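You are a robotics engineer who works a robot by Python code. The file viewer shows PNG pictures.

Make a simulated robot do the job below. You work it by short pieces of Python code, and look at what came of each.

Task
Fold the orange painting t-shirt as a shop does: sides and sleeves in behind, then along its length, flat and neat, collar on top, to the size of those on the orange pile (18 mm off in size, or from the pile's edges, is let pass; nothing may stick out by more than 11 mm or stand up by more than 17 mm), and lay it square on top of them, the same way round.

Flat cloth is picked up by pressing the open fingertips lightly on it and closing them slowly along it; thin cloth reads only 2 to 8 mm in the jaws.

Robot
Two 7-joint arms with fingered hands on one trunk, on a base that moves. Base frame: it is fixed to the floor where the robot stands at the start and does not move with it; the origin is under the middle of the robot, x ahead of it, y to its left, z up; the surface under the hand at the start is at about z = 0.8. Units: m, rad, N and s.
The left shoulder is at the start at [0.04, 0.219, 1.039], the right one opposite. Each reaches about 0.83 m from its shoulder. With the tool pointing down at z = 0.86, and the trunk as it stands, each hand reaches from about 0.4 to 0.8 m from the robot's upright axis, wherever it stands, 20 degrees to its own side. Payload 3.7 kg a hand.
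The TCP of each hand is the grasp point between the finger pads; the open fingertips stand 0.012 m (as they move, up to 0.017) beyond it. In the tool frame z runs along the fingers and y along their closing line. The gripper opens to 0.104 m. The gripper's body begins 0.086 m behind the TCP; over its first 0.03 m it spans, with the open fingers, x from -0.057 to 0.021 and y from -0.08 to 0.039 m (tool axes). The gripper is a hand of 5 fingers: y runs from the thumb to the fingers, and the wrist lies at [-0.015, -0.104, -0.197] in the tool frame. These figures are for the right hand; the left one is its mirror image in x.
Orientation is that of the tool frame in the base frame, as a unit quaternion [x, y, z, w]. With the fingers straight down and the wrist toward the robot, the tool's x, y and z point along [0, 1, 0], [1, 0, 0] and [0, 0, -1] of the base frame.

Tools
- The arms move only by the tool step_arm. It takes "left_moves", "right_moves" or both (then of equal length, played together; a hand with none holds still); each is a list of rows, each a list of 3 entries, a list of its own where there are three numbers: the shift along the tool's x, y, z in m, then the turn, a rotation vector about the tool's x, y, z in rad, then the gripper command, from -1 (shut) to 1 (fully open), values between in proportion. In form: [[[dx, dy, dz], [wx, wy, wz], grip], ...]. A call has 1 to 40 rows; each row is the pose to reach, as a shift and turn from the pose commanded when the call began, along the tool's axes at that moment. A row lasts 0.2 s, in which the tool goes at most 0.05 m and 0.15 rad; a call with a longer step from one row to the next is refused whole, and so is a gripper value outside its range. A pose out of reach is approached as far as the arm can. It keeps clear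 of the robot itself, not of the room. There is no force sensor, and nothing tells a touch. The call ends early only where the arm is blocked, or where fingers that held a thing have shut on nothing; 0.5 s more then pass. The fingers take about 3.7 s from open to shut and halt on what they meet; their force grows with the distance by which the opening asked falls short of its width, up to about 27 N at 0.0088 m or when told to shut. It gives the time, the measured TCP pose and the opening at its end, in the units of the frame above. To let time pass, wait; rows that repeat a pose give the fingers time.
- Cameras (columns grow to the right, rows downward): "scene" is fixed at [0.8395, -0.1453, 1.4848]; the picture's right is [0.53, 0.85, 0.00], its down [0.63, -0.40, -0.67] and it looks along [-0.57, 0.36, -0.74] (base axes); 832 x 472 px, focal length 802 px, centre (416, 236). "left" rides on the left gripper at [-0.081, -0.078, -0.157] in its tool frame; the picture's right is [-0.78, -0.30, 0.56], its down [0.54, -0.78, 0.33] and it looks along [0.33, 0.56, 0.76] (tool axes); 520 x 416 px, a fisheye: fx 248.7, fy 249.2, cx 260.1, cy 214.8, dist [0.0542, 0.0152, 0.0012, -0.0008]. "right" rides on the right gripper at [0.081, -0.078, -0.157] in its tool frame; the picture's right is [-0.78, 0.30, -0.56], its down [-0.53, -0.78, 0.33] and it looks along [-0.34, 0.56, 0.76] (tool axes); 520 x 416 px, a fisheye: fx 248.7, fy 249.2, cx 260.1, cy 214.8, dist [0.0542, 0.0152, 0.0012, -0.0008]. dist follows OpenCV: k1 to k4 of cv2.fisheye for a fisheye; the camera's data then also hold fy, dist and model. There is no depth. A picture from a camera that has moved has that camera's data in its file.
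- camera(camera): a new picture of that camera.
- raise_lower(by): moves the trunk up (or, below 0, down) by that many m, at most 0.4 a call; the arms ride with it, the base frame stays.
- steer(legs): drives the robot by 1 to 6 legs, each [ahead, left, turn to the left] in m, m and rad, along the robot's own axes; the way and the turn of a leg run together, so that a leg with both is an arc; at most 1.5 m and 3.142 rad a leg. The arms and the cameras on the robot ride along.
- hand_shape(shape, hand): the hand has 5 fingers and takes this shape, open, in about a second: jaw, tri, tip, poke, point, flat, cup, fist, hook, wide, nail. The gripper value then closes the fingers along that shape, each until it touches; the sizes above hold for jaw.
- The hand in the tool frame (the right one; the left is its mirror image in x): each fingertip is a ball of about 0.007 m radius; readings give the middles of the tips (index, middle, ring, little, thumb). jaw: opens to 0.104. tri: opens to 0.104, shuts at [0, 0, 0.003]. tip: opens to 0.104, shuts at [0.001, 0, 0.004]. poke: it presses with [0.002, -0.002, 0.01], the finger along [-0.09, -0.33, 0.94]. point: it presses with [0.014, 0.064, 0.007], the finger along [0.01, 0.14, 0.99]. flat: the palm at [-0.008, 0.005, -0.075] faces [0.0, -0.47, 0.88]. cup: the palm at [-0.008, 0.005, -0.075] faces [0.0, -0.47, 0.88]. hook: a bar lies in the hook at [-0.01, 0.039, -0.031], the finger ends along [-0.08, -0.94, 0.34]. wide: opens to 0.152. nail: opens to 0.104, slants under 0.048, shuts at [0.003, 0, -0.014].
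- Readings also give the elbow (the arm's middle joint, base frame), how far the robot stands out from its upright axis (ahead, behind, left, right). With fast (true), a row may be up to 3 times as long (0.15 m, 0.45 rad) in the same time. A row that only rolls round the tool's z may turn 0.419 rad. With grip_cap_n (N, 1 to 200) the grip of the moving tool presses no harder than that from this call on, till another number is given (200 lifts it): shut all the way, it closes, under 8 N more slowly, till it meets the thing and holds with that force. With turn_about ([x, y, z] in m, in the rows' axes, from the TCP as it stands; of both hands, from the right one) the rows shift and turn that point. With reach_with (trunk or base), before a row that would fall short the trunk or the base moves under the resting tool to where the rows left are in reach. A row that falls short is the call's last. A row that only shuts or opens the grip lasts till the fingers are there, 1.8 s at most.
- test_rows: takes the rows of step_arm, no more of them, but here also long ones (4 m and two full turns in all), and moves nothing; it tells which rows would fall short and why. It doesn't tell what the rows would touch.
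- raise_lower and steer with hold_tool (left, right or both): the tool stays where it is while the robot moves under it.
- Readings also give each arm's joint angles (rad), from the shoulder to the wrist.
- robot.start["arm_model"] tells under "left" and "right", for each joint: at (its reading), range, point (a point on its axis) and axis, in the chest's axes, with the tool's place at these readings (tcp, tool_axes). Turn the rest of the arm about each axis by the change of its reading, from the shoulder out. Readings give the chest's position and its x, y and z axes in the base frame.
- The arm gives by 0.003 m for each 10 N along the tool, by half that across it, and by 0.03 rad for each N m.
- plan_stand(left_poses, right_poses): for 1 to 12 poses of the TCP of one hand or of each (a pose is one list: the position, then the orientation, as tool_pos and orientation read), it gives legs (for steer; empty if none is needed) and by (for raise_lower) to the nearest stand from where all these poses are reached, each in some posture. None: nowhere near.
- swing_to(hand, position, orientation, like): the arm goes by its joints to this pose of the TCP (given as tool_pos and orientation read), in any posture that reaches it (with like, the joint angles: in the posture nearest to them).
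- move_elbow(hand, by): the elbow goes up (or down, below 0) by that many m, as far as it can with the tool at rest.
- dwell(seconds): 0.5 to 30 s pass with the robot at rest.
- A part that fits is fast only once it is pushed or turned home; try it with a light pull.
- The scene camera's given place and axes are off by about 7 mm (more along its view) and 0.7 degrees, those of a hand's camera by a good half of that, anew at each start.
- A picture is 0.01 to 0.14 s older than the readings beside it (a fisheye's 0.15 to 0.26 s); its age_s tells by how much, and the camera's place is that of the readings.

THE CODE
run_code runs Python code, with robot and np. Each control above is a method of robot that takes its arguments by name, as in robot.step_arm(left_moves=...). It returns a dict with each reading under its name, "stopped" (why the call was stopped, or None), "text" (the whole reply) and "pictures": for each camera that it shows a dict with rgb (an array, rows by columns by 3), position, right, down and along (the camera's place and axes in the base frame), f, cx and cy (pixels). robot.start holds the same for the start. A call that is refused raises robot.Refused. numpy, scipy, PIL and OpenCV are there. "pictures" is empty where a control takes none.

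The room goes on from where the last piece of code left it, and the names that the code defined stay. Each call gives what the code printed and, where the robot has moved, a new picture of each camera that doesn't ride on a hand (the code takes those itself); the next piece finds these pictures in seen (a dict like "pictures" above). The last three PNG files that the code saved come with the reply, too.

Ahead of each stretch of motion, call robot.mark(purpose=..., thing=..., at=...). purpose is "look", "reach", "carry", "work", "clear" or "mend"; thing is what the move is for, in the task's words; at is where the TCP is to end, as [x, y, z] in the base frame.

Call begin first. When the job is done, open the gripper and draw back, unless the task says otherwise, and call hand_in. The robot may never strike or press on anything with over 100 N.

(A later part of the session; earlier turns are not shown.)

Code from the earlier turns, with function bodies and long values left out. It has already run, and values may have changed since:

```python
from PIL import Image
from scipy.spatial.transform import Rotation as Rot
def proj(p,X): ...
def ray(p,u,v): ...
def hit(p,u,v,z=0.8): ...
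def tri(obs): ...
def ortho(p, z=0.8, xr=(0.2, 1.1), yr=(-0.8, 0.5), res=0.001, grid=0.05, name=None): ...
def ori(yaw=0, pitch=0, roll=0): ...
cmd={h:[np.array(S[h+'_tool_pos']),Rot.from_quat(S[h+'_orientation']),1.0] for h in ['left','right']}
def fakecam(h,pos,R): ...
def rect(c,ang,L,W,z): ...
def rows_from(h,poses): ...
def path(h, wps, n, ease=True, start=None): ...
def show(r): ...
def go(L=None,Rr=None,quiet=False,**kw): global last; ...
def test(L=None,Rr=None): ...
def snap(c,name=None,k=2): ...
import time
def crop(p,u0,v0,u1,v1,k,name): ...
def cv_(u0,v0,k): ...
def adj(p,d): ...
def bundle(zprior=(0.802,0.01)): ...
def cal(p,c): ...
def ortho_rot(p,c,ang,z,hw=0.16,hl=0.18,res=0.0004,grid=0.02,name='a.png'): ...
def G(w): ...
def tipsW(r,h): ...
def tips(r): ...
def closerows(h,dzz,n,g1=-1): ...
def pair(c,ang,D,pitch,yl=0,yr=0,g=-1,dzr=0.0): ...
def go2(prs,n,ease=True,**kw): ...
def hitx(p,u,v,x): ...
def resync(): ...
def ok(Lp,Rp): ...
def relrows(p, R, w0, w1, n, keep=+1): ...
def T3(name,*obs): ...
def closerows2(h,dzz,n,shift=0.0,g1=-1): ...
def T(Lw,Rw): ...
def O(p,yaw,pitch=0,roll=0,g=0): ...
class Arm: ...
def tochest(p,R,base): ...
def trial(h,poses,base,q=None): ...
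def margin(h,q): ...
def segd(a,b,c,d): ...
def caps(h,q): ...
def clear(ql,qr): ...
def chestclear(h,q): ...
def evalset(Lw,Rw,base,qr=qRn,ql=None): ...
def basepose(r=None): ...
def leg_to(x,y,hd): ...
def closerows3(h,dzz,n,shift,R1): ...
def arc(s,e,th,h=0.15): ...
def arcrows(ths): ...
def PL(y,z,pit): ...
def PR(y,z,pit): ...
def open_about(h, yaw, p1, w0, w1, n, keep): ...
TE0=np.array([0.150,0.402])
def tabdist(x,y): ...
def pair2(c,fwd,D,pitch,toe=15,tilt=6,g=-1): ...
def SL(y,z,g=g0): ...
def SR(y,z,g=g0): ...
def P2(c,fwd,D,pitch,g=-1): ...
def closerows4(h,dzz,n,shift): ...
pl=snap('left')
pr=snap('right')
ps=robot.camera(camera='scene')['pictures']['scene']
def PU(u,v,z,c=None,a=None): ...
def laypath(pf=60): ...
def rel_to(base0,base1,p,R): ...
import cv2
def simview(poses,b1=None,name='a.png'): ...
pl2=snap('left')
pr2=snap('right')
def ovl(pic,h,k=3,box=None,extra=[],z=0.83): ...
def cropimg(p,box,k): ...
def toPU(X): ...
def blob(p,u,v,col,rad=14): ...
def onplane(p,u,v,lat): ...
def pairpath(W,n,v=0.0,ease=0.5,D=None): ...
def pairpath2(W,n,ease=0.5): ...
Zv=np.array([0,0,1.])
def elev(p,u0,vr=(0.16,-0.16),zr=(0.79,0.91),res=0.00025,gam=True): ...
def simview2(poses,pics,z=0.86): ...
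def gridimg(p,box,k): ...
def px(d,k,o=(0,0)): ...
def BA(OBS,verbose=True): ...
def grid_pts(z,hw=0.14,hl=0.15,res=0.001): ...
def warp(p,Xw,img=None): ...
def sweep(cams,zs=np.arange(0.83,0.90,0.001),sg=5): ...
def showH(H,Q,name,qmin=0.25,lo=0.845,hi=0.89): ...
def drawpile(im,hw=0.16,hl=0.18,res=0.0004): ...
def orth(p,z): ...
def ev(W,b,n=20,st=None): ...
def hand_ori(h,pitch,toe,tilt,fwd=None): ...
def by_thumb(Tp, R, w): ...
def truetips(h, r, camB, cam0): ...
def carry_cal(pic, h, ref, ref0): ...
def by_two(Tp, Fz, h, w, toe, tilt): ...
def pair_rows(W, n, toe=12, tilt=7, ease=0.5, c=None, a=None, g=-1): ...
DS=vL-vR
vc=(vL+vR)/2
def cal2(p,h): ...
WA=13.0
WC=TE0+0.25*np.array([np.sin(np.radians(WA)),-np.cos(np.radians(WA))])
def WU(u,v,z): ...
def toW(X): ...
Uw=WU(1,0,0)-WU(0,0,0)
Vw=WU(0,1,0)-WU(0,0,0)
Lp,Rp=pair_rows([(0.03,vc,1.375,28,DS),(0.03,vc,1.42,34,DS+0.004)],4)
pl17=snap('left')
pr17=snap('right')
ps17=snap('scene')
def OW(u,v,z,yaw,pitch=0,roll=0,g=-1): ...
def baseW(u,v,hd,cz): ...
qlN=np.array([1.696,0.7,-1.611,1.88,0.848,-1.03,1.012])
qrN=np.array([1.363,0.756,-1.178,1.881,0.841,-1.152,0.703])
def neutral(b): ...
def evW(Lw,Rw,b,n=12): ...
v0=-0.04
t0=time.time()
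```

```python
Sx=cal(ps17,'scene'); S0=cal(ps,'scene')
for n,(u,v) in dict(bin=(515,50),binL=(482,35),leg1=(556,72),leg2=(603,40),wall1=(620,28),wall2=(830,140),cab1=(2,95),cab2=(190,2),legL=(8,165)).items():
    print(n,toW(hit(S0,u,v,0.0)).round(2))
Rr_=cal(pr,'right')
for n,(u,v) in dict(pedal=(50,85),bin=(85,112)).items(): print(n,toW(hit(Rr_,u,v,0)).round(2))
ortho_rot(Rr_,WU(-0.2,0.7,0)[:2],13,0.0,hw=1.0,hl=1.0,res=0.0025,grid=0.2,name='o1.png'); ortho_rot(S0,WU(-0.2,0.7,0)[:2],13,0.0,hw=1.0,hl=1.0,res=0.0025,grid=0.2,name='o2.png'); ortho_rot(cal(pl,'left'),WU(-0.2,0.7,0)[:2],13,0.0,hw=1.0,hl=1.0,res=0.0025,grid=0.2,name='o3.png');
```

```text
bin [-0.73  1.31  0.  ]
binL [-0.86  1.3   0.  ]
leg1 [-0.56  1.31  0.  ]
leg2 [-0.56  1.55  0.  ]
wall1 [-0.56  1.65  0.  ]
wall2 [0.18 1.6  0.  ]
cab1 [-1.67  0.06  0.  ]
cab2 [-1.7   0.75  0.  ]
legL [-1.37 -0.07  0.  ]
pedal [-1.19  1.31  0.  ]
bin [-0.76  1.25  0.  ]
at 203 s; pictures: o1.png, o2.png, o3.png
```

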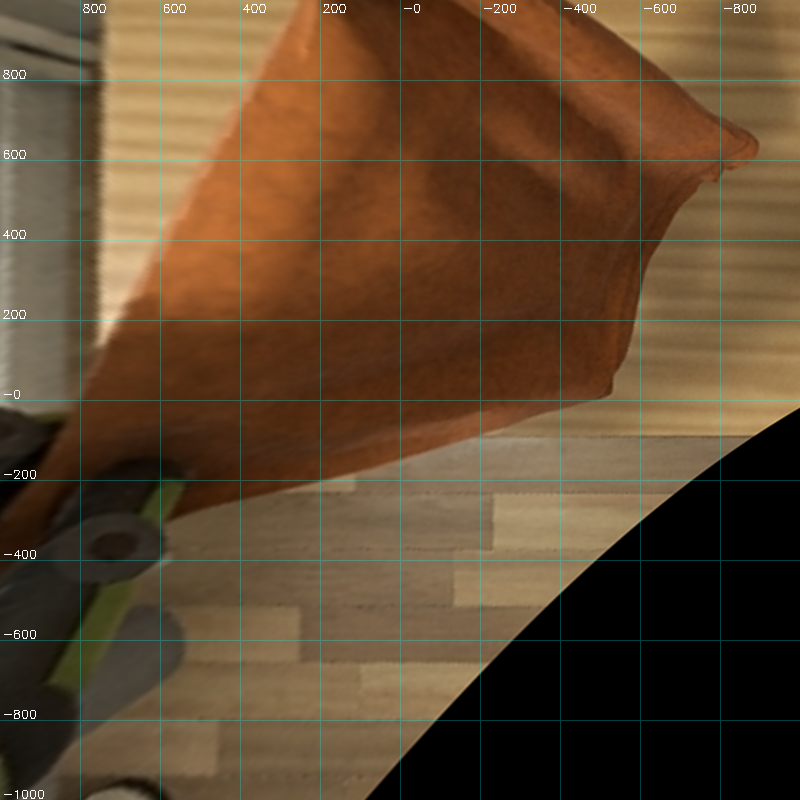

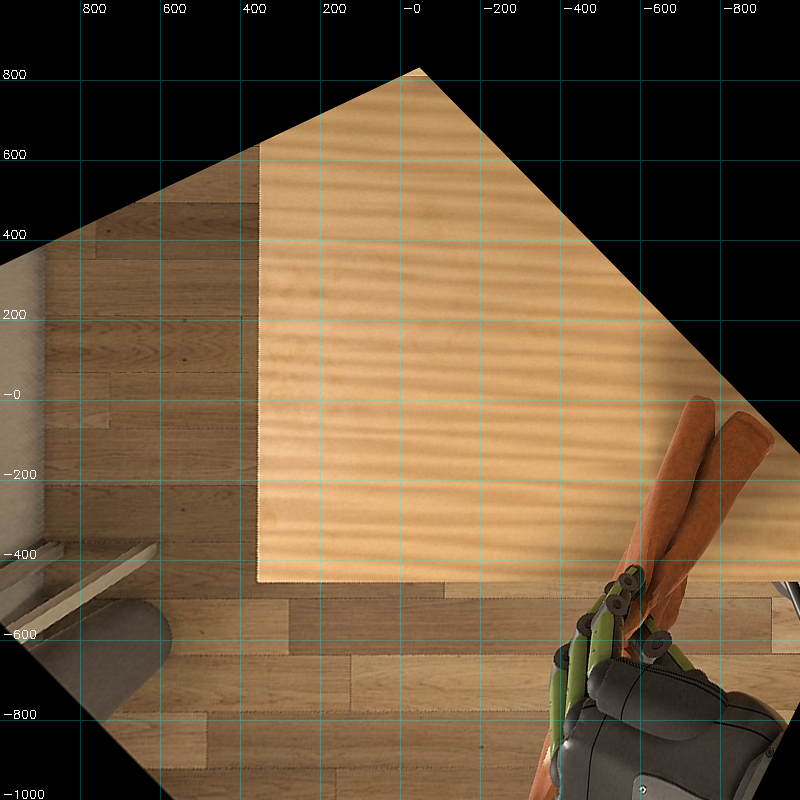

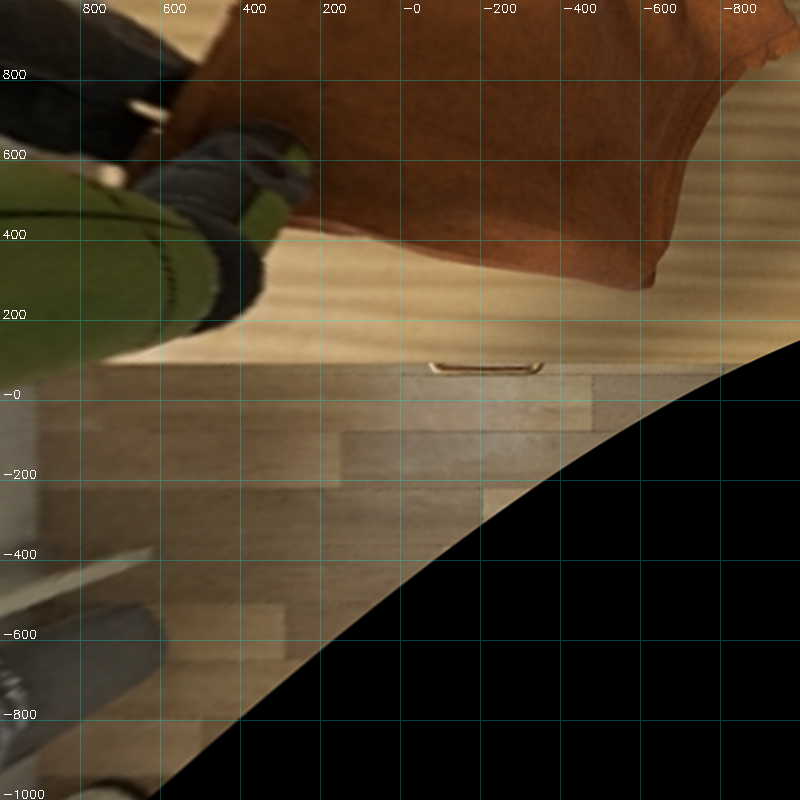

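```python
L17=cal2(pl17,'left'); Lp_=cal2(pl,'left'); L2b=cal2(pl2,'left'); R2b=cal2(pr2,'right')
Image.fromarray(np.concatenate([gridimg(pl17,(190,270,370,416),5),gridimg(pl,(180,50,360,196),5)],1)).save('y1.png')
X,e=tri([(L17,150+185/2,20+597/2),(Lp_,367/1.5,152/1.5),(R2b,(1303-910)/1.75,92/1.75)]); print('handle root',toW(X).round(3),np.round(e,3))
X,e=tri([(L17,150+152/2,20+656/2),(Lp_,340/1.5,177/1.5)]); print('handle tip',toW(X).round(3),np.round(e,3))
print('table far-left corner',toW(hit(Lp_,455/1.5,208/1.5,0.803)).round(3),toW(hit(L17,150+368/2,20+690/2,0.803)).round(3))
X,e=tri([(Lp_,433/1.5,30/1.5),(L2b,211/1.75,326/1.75),(R2b,(1380-910)/1.75,104/1.75)]); print('switch',toW(X).round(3),np.round(e,3))
```

```text
handle root [0.7   0.414 1.034] [0.008 0.003 0.006]
handle tip [0.645 0.51  1.017] [0. 0.]
table far-left corner [0.676 0.249 0.803] [0.525 0.247 0.803]
switch [0.687 0.027 1.192] [0.004 0.003 0.006]
at 203 s; pictures: y1.png
```

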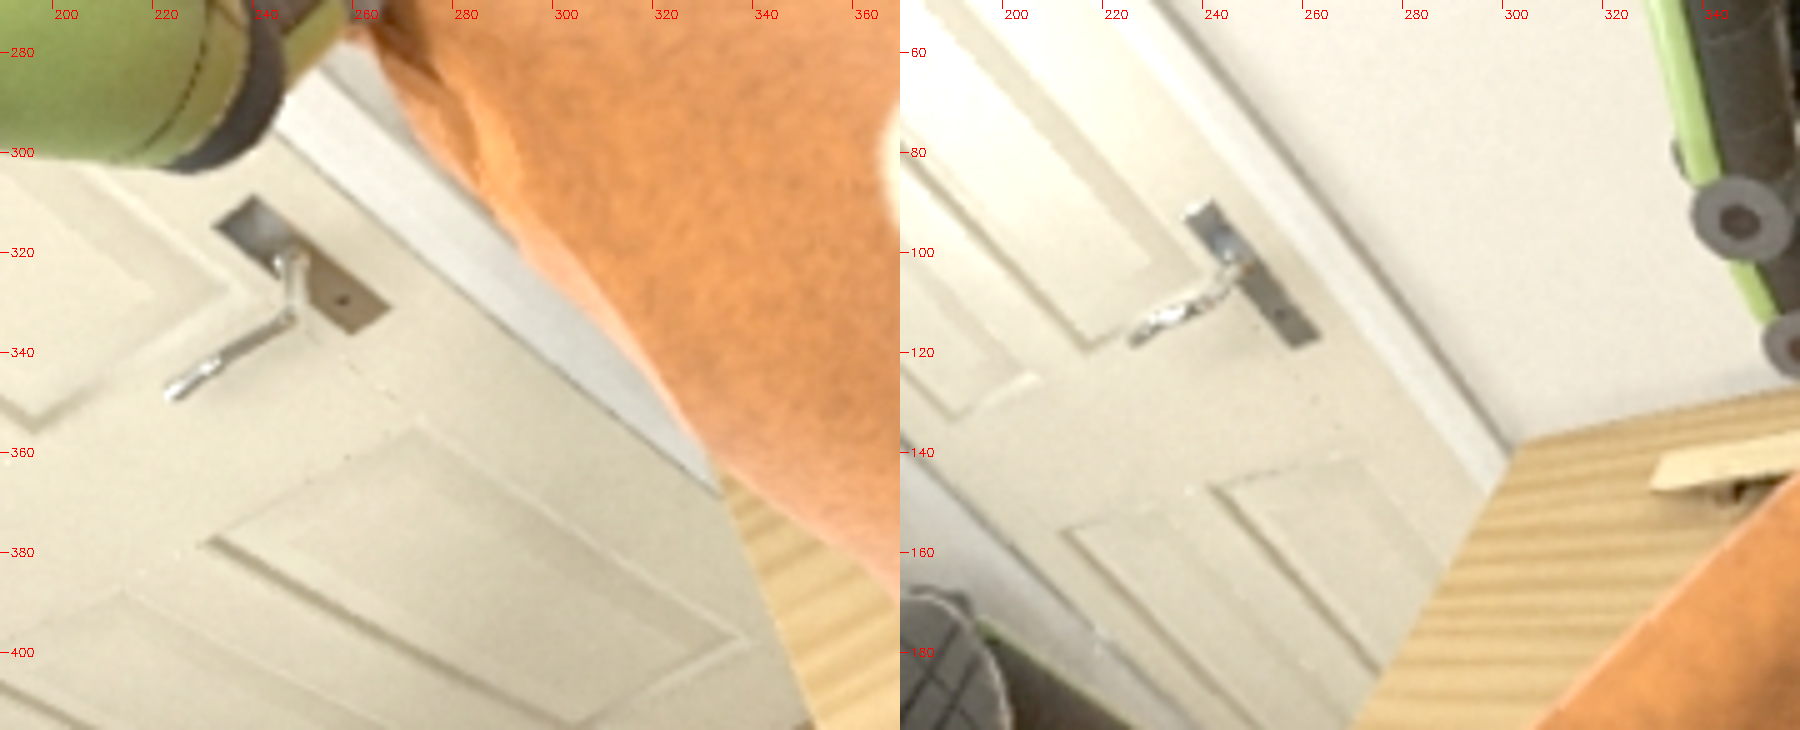

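```python
rng=np.random.default_rng(0)
def fold_ways(side,v0,uh,yl,yr,pl_,pr_,rl=0,rr=0):
    s=side
    Lw=[OW(0.117,v0+s*0.237,0.815,yl,pl_,rl),OW(0.117,v0+s*0.10,0.94,yl,pl_,rl),OW(0.117,v0-s*0.04,0.83,yl,pl_,rl)]
    Rw=[OW(uh,v0+s*0.168,0.815,yr,pr_,rr),OW(uh,v0+s*0.10,0.88,yr,pr_,rr),OW(uh,v0+s*0.03,0.825,yr,pr_,rr)]
    return Lw,Rw
def cost(x,side,uh):
    hd,bv,cz,yl,yr,pl_,pr_,rl,rr=x
    Lw,Rw=fold_ways(side,-0.04,uh,yl,yr,pl_,pr_,rl,rr); e,m,c,cc=evW(Lw,Rw,baseW(-0.29,-0.04+bv,hd,cz),6)
    return e*10+max(0,0.2-m)*0.5+max(0,0.05-c)*5+max(0,0.06-cc)*5,(e,m,c,cc)
lo=np.array([15,-0.55,0.95,58,55,-10,0,-12,-12]); hi=np.array([50,0.1,1.2,95,95,25,30,12,12])
t0=time.time()
for side,uh in [(-1,0.42),(1,0.42)]:
    x=np.array([32,-0.36+(0.2 if side>0 else 0),1.05,60,60,5,25,0,0.]); fb,inf=cost(x,side,uh)
    for it in range(110):
        y=np.clip(x+(hi-lo)*rng.normal(size=9)*0.10*(rng.random(9)<0.5),lo,hi); f,i_=cost(y,side,uh)
        if f<fb: x,fb,inf=y,f,i_
        if fb<0.002: break
    print(side,uh,x.round(2),round(fb,3),np.round(inf,3),it,round(time.time()-t0))
```

```text
-1 0.42 [23.12 -0.33  1.03 58.   57.86  9.24 30.   -3.19  0.32] 0.001 [0.    0.205 0.071 0.133] 15 1
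1 0.42 [29.76 -0.16  1.04 58.35 55.   -2.85 21.61  1.64 -1.2 ] 0.001 [0.    0.216 0.063 0.171] 11 2
at 203 s; pictures: none, as the robot has not moved
```

```python
DS2=DS+0.004
def wrows(W,n,**k): return pair_rows(W,n,c=WC,a=WA,**k)
cW=toW((cmd['left'][0]+cmd['right'][0])/2); print(cW)
robot.mark(purpose='mend',thing='the t-shirt',at=[float(x) for x in WU(-0.015,-0.042,0.825)])
Lp,Rp=wrows([(cW[0],cW[1],cW[2],34,DS2),(0.35,-0.032,1.385,38,DS2),(0.45,-0.042,1.325,42,DS2)],14)
if ok(Lp,Rp):
    r=go(Lp,Rp)
time.sleep(0.6)
ps18=snap('scene'); Image.fromarray(cropimg(ps18,(400,60,832,472),3)).save('y1.png')
```

```text
[ 0.21712794 -0.01282994  1.4198235 ]
left [0.634  0.3107 1.3251] err [0.001  0.0003 0.0001] [ 0.002 -0.001 -0.001] w 0.0026 elbow [0.168, 0.443, 1.3101]
right [0.6763 0.1267 1.3243] err [ 0.001  -0.0004 -0.0007] [0.006 0.004 0.001] w 0.0 elbow [0.3089, -0.158, 1.2571]
t 206.8 stopped None chest [-0.0879, 0.0856, 1.217]
at 208 s; pictures: scene, y1.png
```

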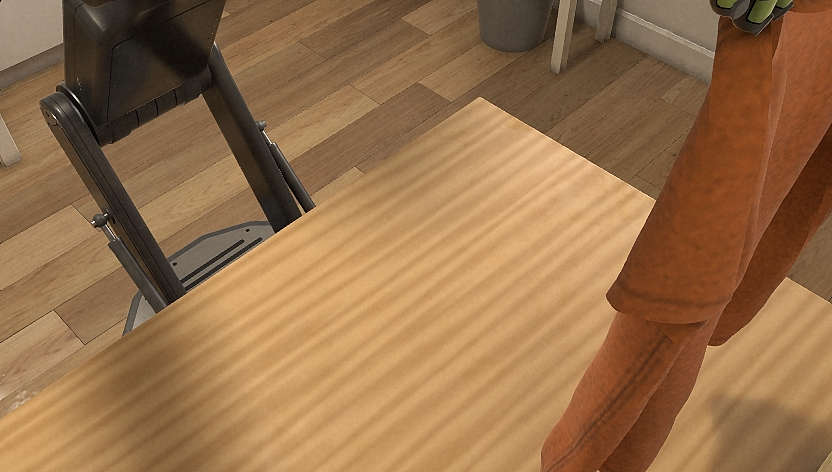

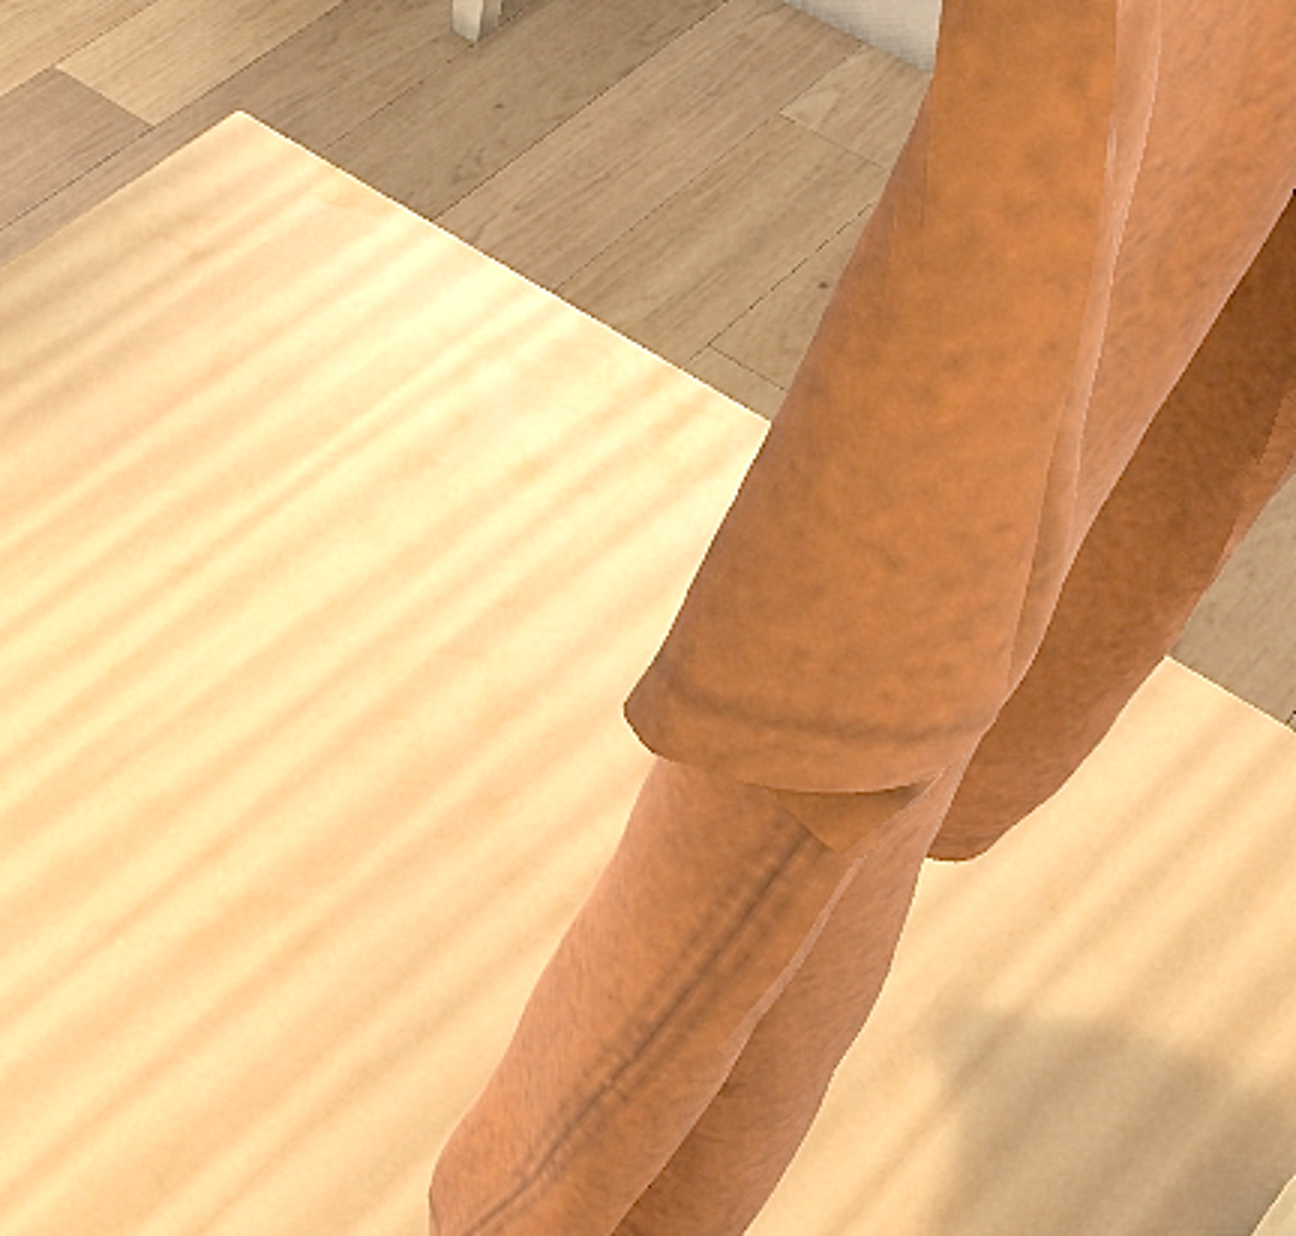

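```python
Lp,Rp=wrows([(0.45,-0.042,1.325,42,DS2),(0.462,-0.042,1.29,43,DS2),(0.42,-0.042,1.255,42,DS2),(0.33,-0.042,1.185,40,DS2),(0.24,-0.042,1.085,40,DS2)],14)
if ok(Lp,Rp):
    r=go(Lp,Rp)
    ps19=snap('scene')
    r=robot.steer(legs=[[-0.15,0,0]]); last=r; print(r['stopped'],basepose(),r['left_width'],r['right_width']); resync()
    print(toW(cmd['left'][0]),toW(cmd['right'][0]),tabdist(*basepose()[:2]))
    Image.fromarray(ps19['rgb']).save('y1.png')
```

```text
left [0.4287 0.264  1.0852] err [0.0003 0.0009 0.0002] [-0.003  0.001  0.004] w 0.0026 elbow [0.1, 0.546, 1.173]
right [0.4719 0.0794 1.0843] err [ 0.0012 -0.0004 -0.0007] [-0.001  0.004  0.001] w 0.0 elbow [0.2278, -0.305, 1.106]
t 212.1 stopped None chest [-0.0897, 0.085, 1.218]
None (-0.2345, 0.0512, np.float64(13.235325067522018), 1.218) 0.0026 0.0
left [ 0.0003 -0.0003 -0.0005]
right [ 0.0004  0.0005 -0.0001]
[0.09311234 0.05204274 1.08539113] [ 0.09299563 -0.13666545  1.08458859] 0.45355811977375077
at 215 s; pictures: scene, y1.png
```

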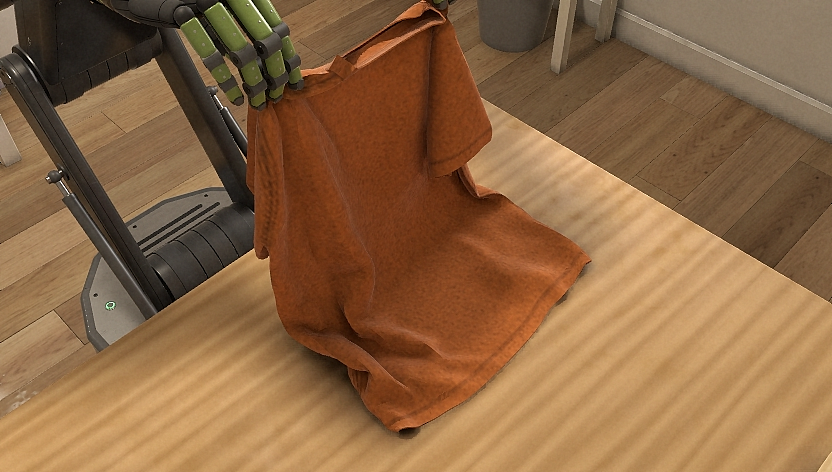

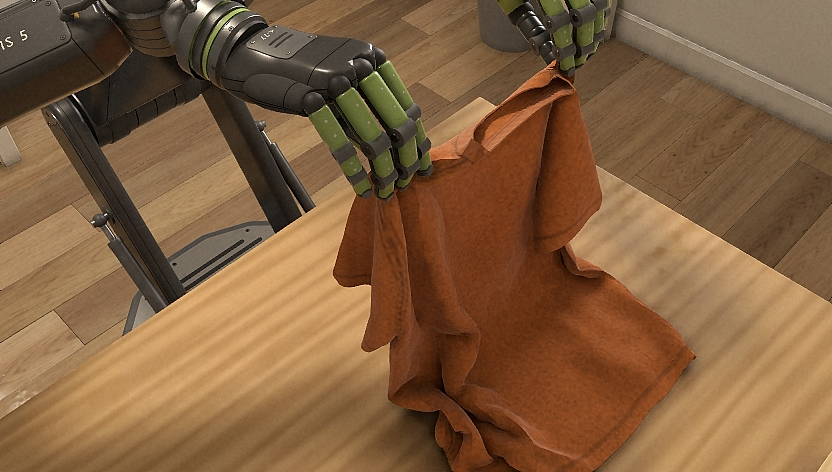

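```python
def wortho(p,z=0.808,name='o1.png',c=(0.22,-0.04),hw=0.34,hl=0.32,res=0.0007,grid=0.04):
    us=np.arange(c[0]+hl,c[0]-hl,-res); vs=np.arange(c[1]+hw,c[1]-hw,-res); V,U=np.meshgrid(vs,us)
    Xw=WU(0,0,z)+U[...,None]*Uw+V[...,None]*Vw
    im=warp(p,Xw); im=np.clip((im/255.)**0.85*1.1*255,0,255).astype(np.uint8); ov=im.copy()
    gu=np.arange(np.ceil(us[-1]/grid),us[0]/grid)*grid; gv=np.arange(np.ceil(vs[-1]/grid),vs[0]/grid)*grid
    for x in gu: cv2.line(ov,(0,int(round((us[0]-x)/res))),(im.shape[1],int(round((us[0]-x)/res))),(0,255,255),1)
    for y in gv: cv2.line(ov,(int(round((vs[0]-y)/res)),0),(int(round((vs[0]-y)/res)),im.shape[0]),(0,255,255),1)
    im=cv2.addWeighted(im,0.8,ov,0.2,0)
    for x in gu: cv2.putText(im,f'{x*1000:.0f}',(2,int(round((us[0]-x)/res))-2),0,0.4,(255,255,255),1)
    for y in gv: cv2.putText(im,f'{y*1000:.0f}',(int(round((vs[0]-y)/res))+2,12),0,0.4,(255,255,255),1)
    if name: Image.fromarray(im).save(name)
    return im
ps20=snap('scene'); wortho(cal(ps20,'scene'),name='o1.png'); Image.fromarray(cropimg(ps20,(220,0,620,460),3)).save('y1.png')
```

```text
at 219 s; pictures: o1.png, y1.png
```

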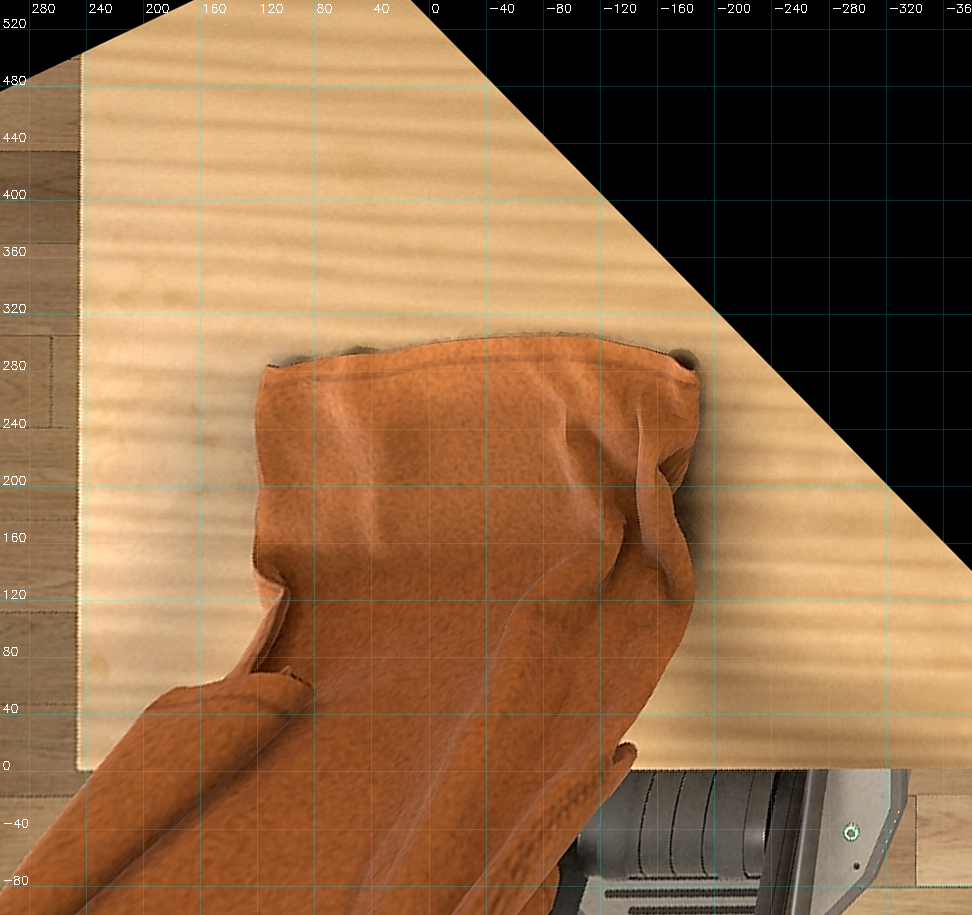

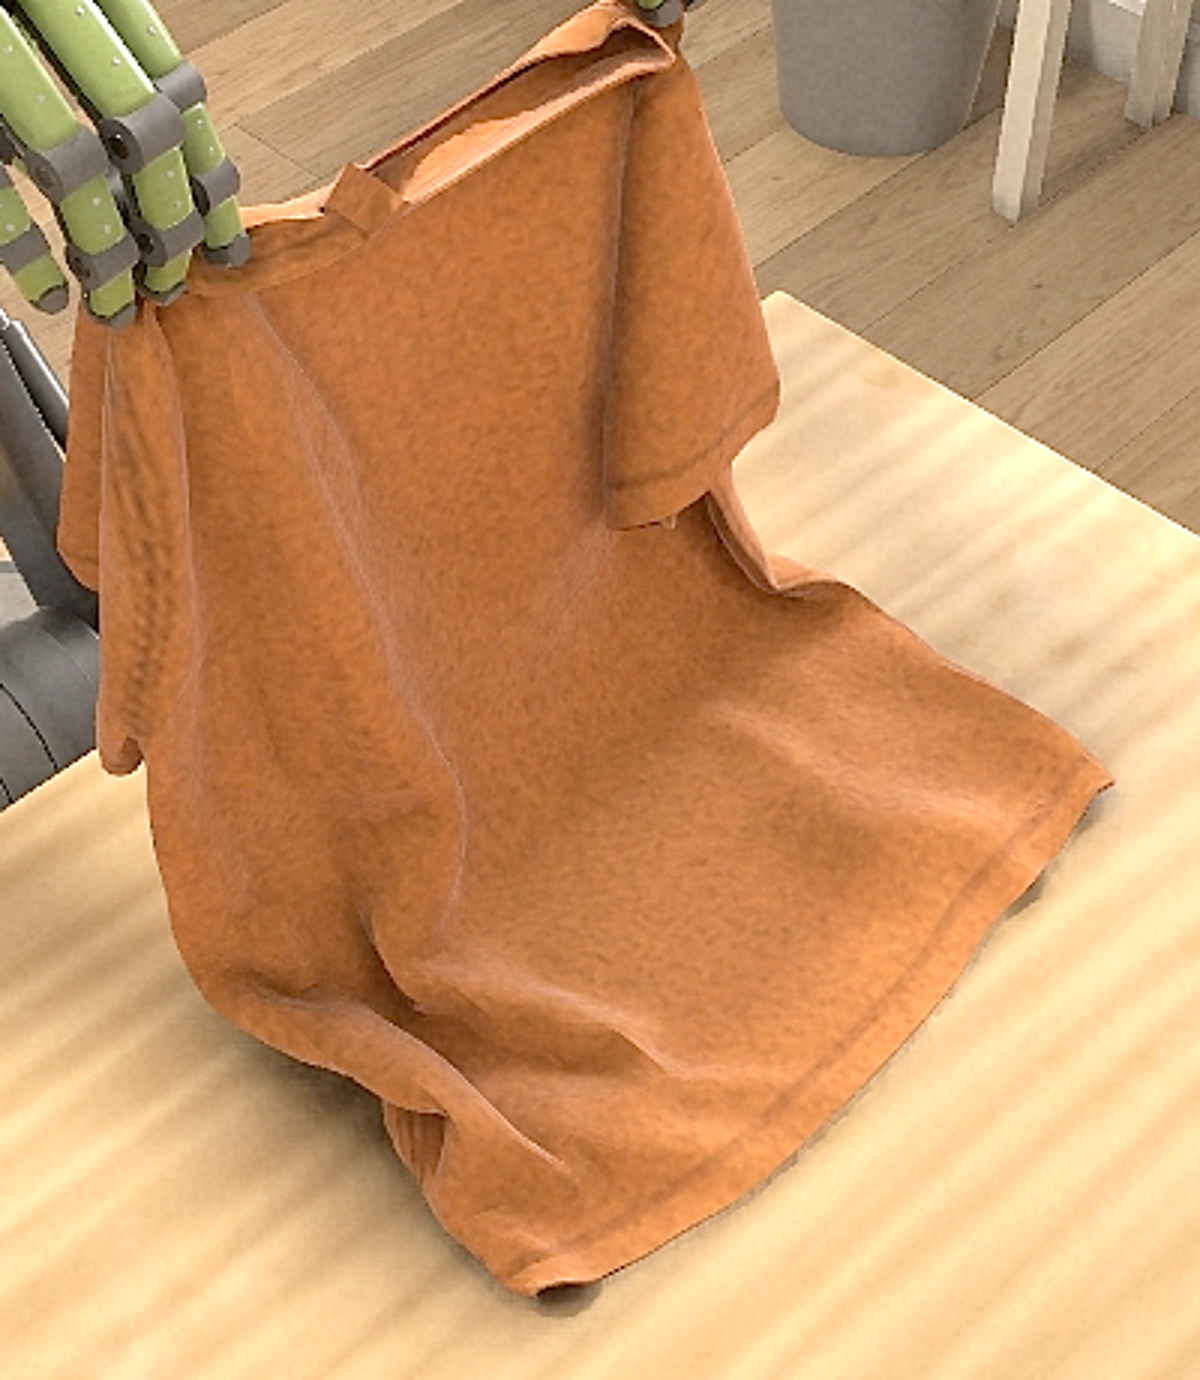

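```python
pl20=snap('left'); pr20=snap('right')
Image.fromarray(np.concatenate([gridimg(pl20,(150,20,520,416),2),gridimg(pr20,(0,20,370,416),2)],1)).save('y1.png')
```

```text
at 219 s; pictures: y1.png
```

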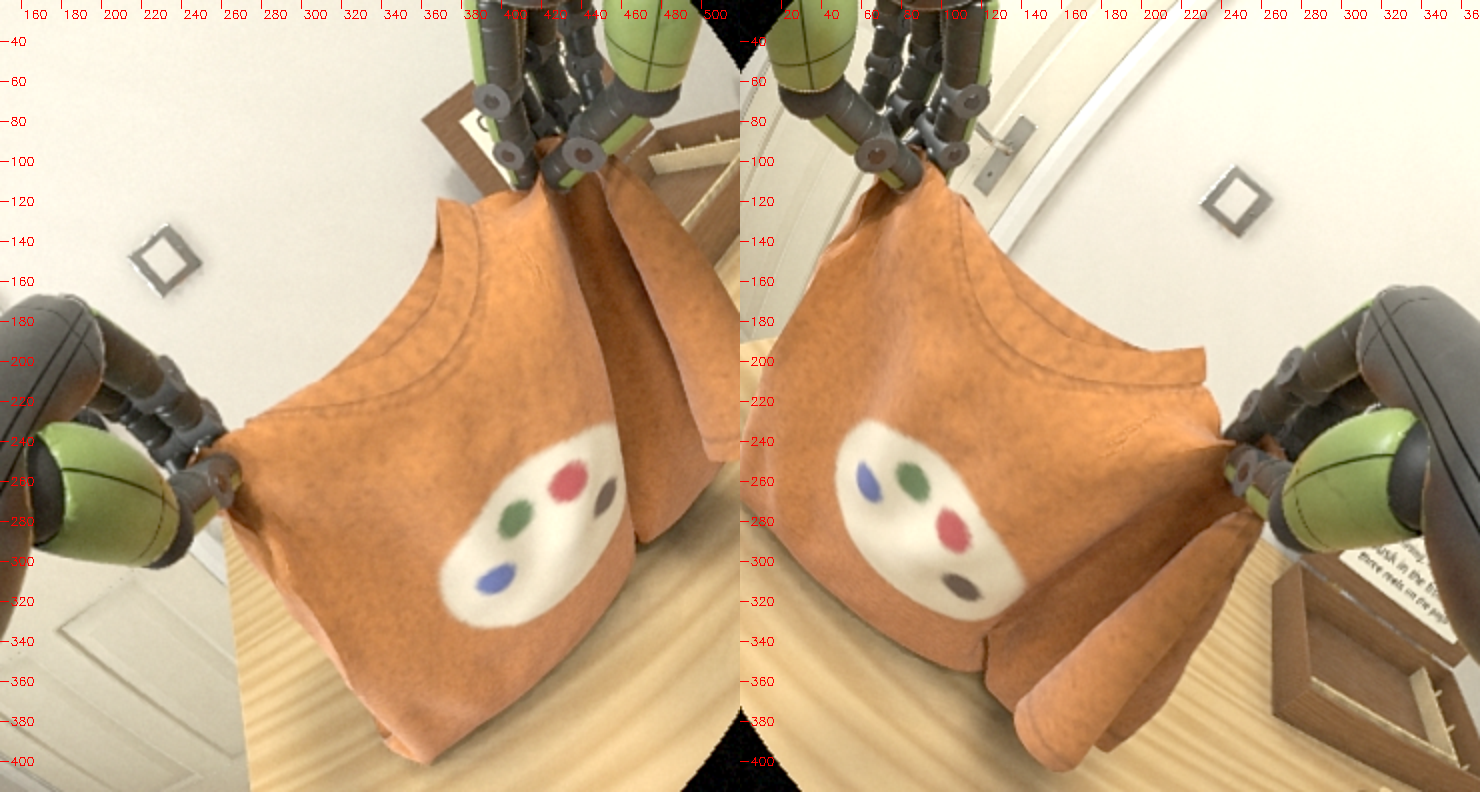

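```python
robot.mark(purpose='mend',thing='the t-shirt\'s right sleeve',at=[float(x) for x in WU(0.24,-0.03,0.875)])
Lp,Rp=wrows([(0.093,-0.042,1.085,40,DS2),(0.125,-0.125,1.05,30,DS2),(0.15,-0.13,0.99,22,DS2),(0.20,-0.08,0.92,14,DS2),(0.24,-0.03,0.88,8,DS2)],18)
if ok(Lp,Rp):
    r=go(Lp,Rp)
pl21=snap('left'); pr21=snap('right'); ps21=snap('scene')
Image.fromarray(np.concatenate([gridimg(pl21,(150,20,520,416),2),gridimg(pr21,(0,20,370,416),2)],1)).save('y1.png')
wortho(cal(ps21,'scene'),name='o1.png');
```

```text
left [0.4255 0.2756 0.8797] err [-0.0002  0.0008 -0.0003] [-0.002 -0.001 -0.005] w 0.0026 elbow [0.0241, 0.4151, 1.1339]
right [0.4686 0.092  0.8801] err [0.0006 0.0005 0.0001] [0.004 0.001 0.004] w 0.0 elbow [0.144, -0.1941, 1.0981]
t 223.2 stopped None chest [-0.2315, 0.0518, 1.2171]
at 223 s; pictures: scene, y1.png, o1.png
```

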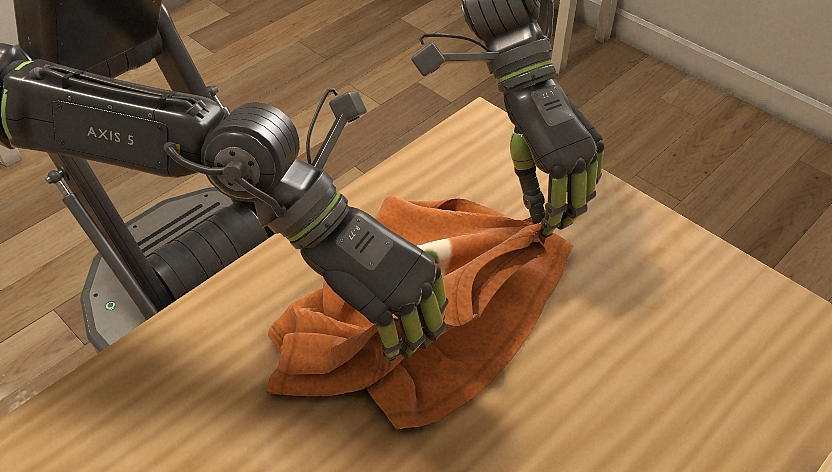

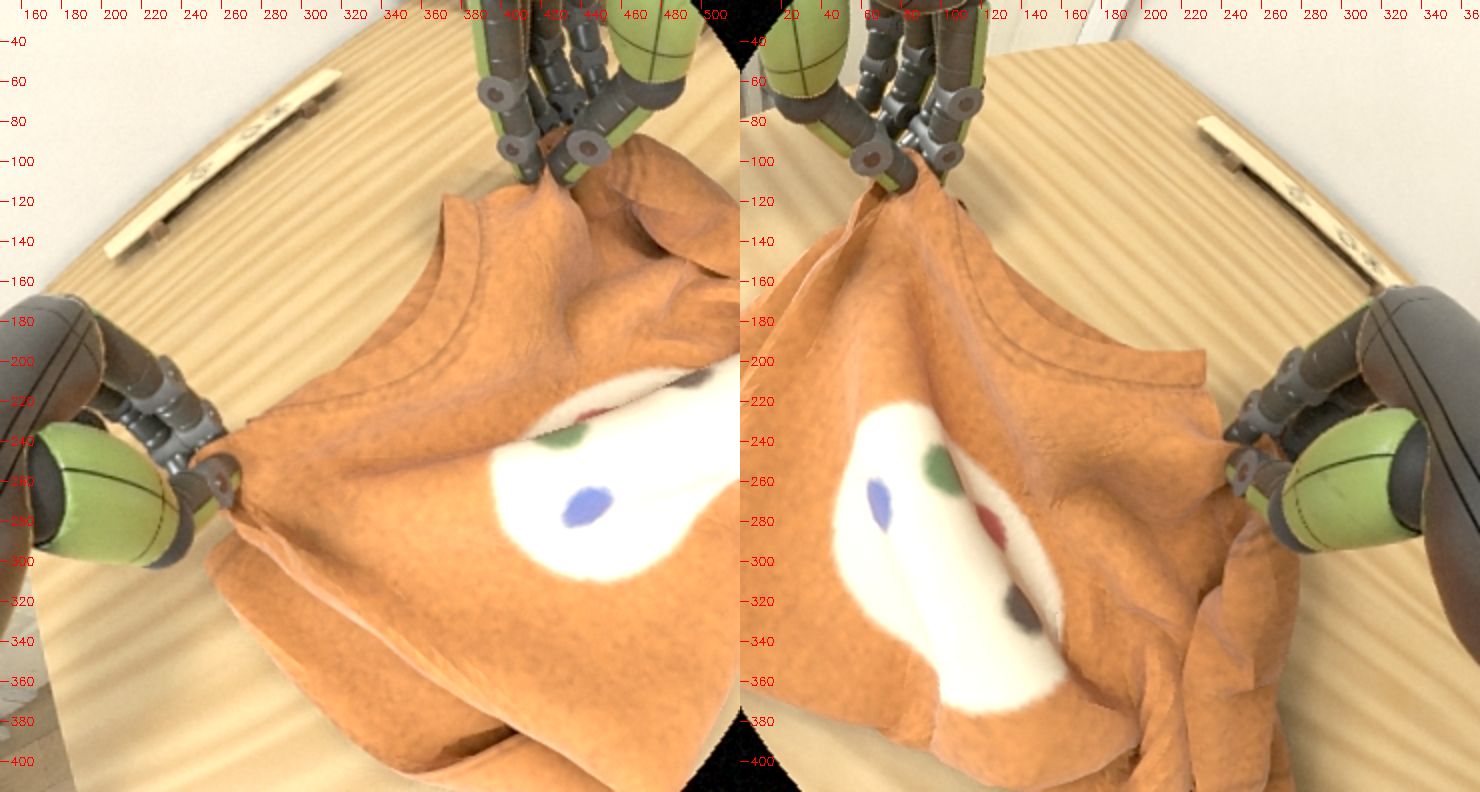

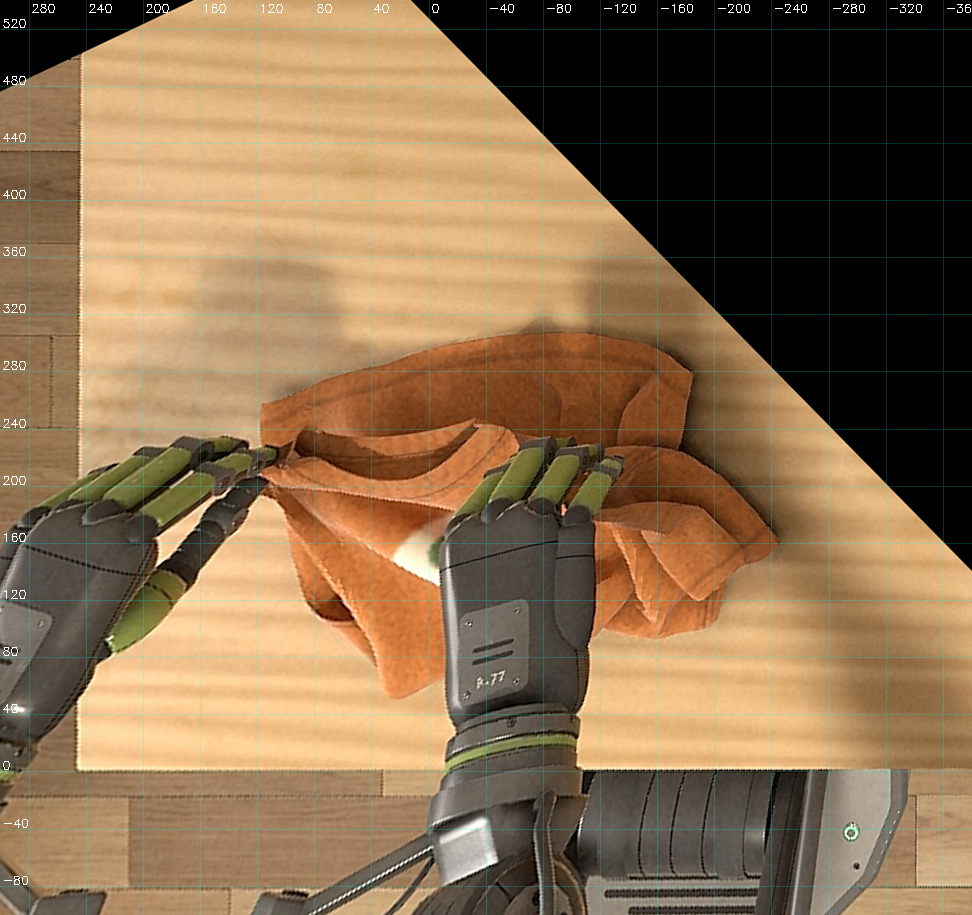

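```python
p,R,_=cmd['right']
Rp=relrows(p,R,0.0,0.022,4,keep=0)
Rp+=path('right',[(p+Zv*0.04+Vw*-0.02,R,G(0.04)),OW(0.145,-0.235,0.895,0,10,0,G(0.06))],9,start=Rp[-1])
if ok(None,Rp):
    r=go(None,Rp)
pr22=snap('right'); pl22=snap('left'); ps22=snap('scene')
Image.fromarray(gridimg(pr22,(0,100,370,416),3)).save('y1.png'); Image.fromarray(cropimg(ps22,(220,170,620,450),3)).save('y2.png')
wortho(cal2(pr22,'right'),z=0.812,name='o1.png',c=(0.17,-0.15),hw=0.18,hl=0.16,res=0.0004,grid=0.02);
```

```text
left [0.4262 0.2749 0.8802] err [0.0005 0.0001 0.0002] [-0.001  0.    -0.005] w 0.0026 elbow [0.0251, 0.4131, 1.134]
right [ 0.4004 -0.0383  0.8947] err [ 0.     -0.0003 -0.0003] [-0.001 -0.001 -0.001] w 0.0584 elbow [0.0969, -0.321, 1.1029]
t 227.8 stopped None chest [-0.2321, 0.051, 1.2184]
at 228 s; pictures: scene, y1.png, y2.png, o1.png
```

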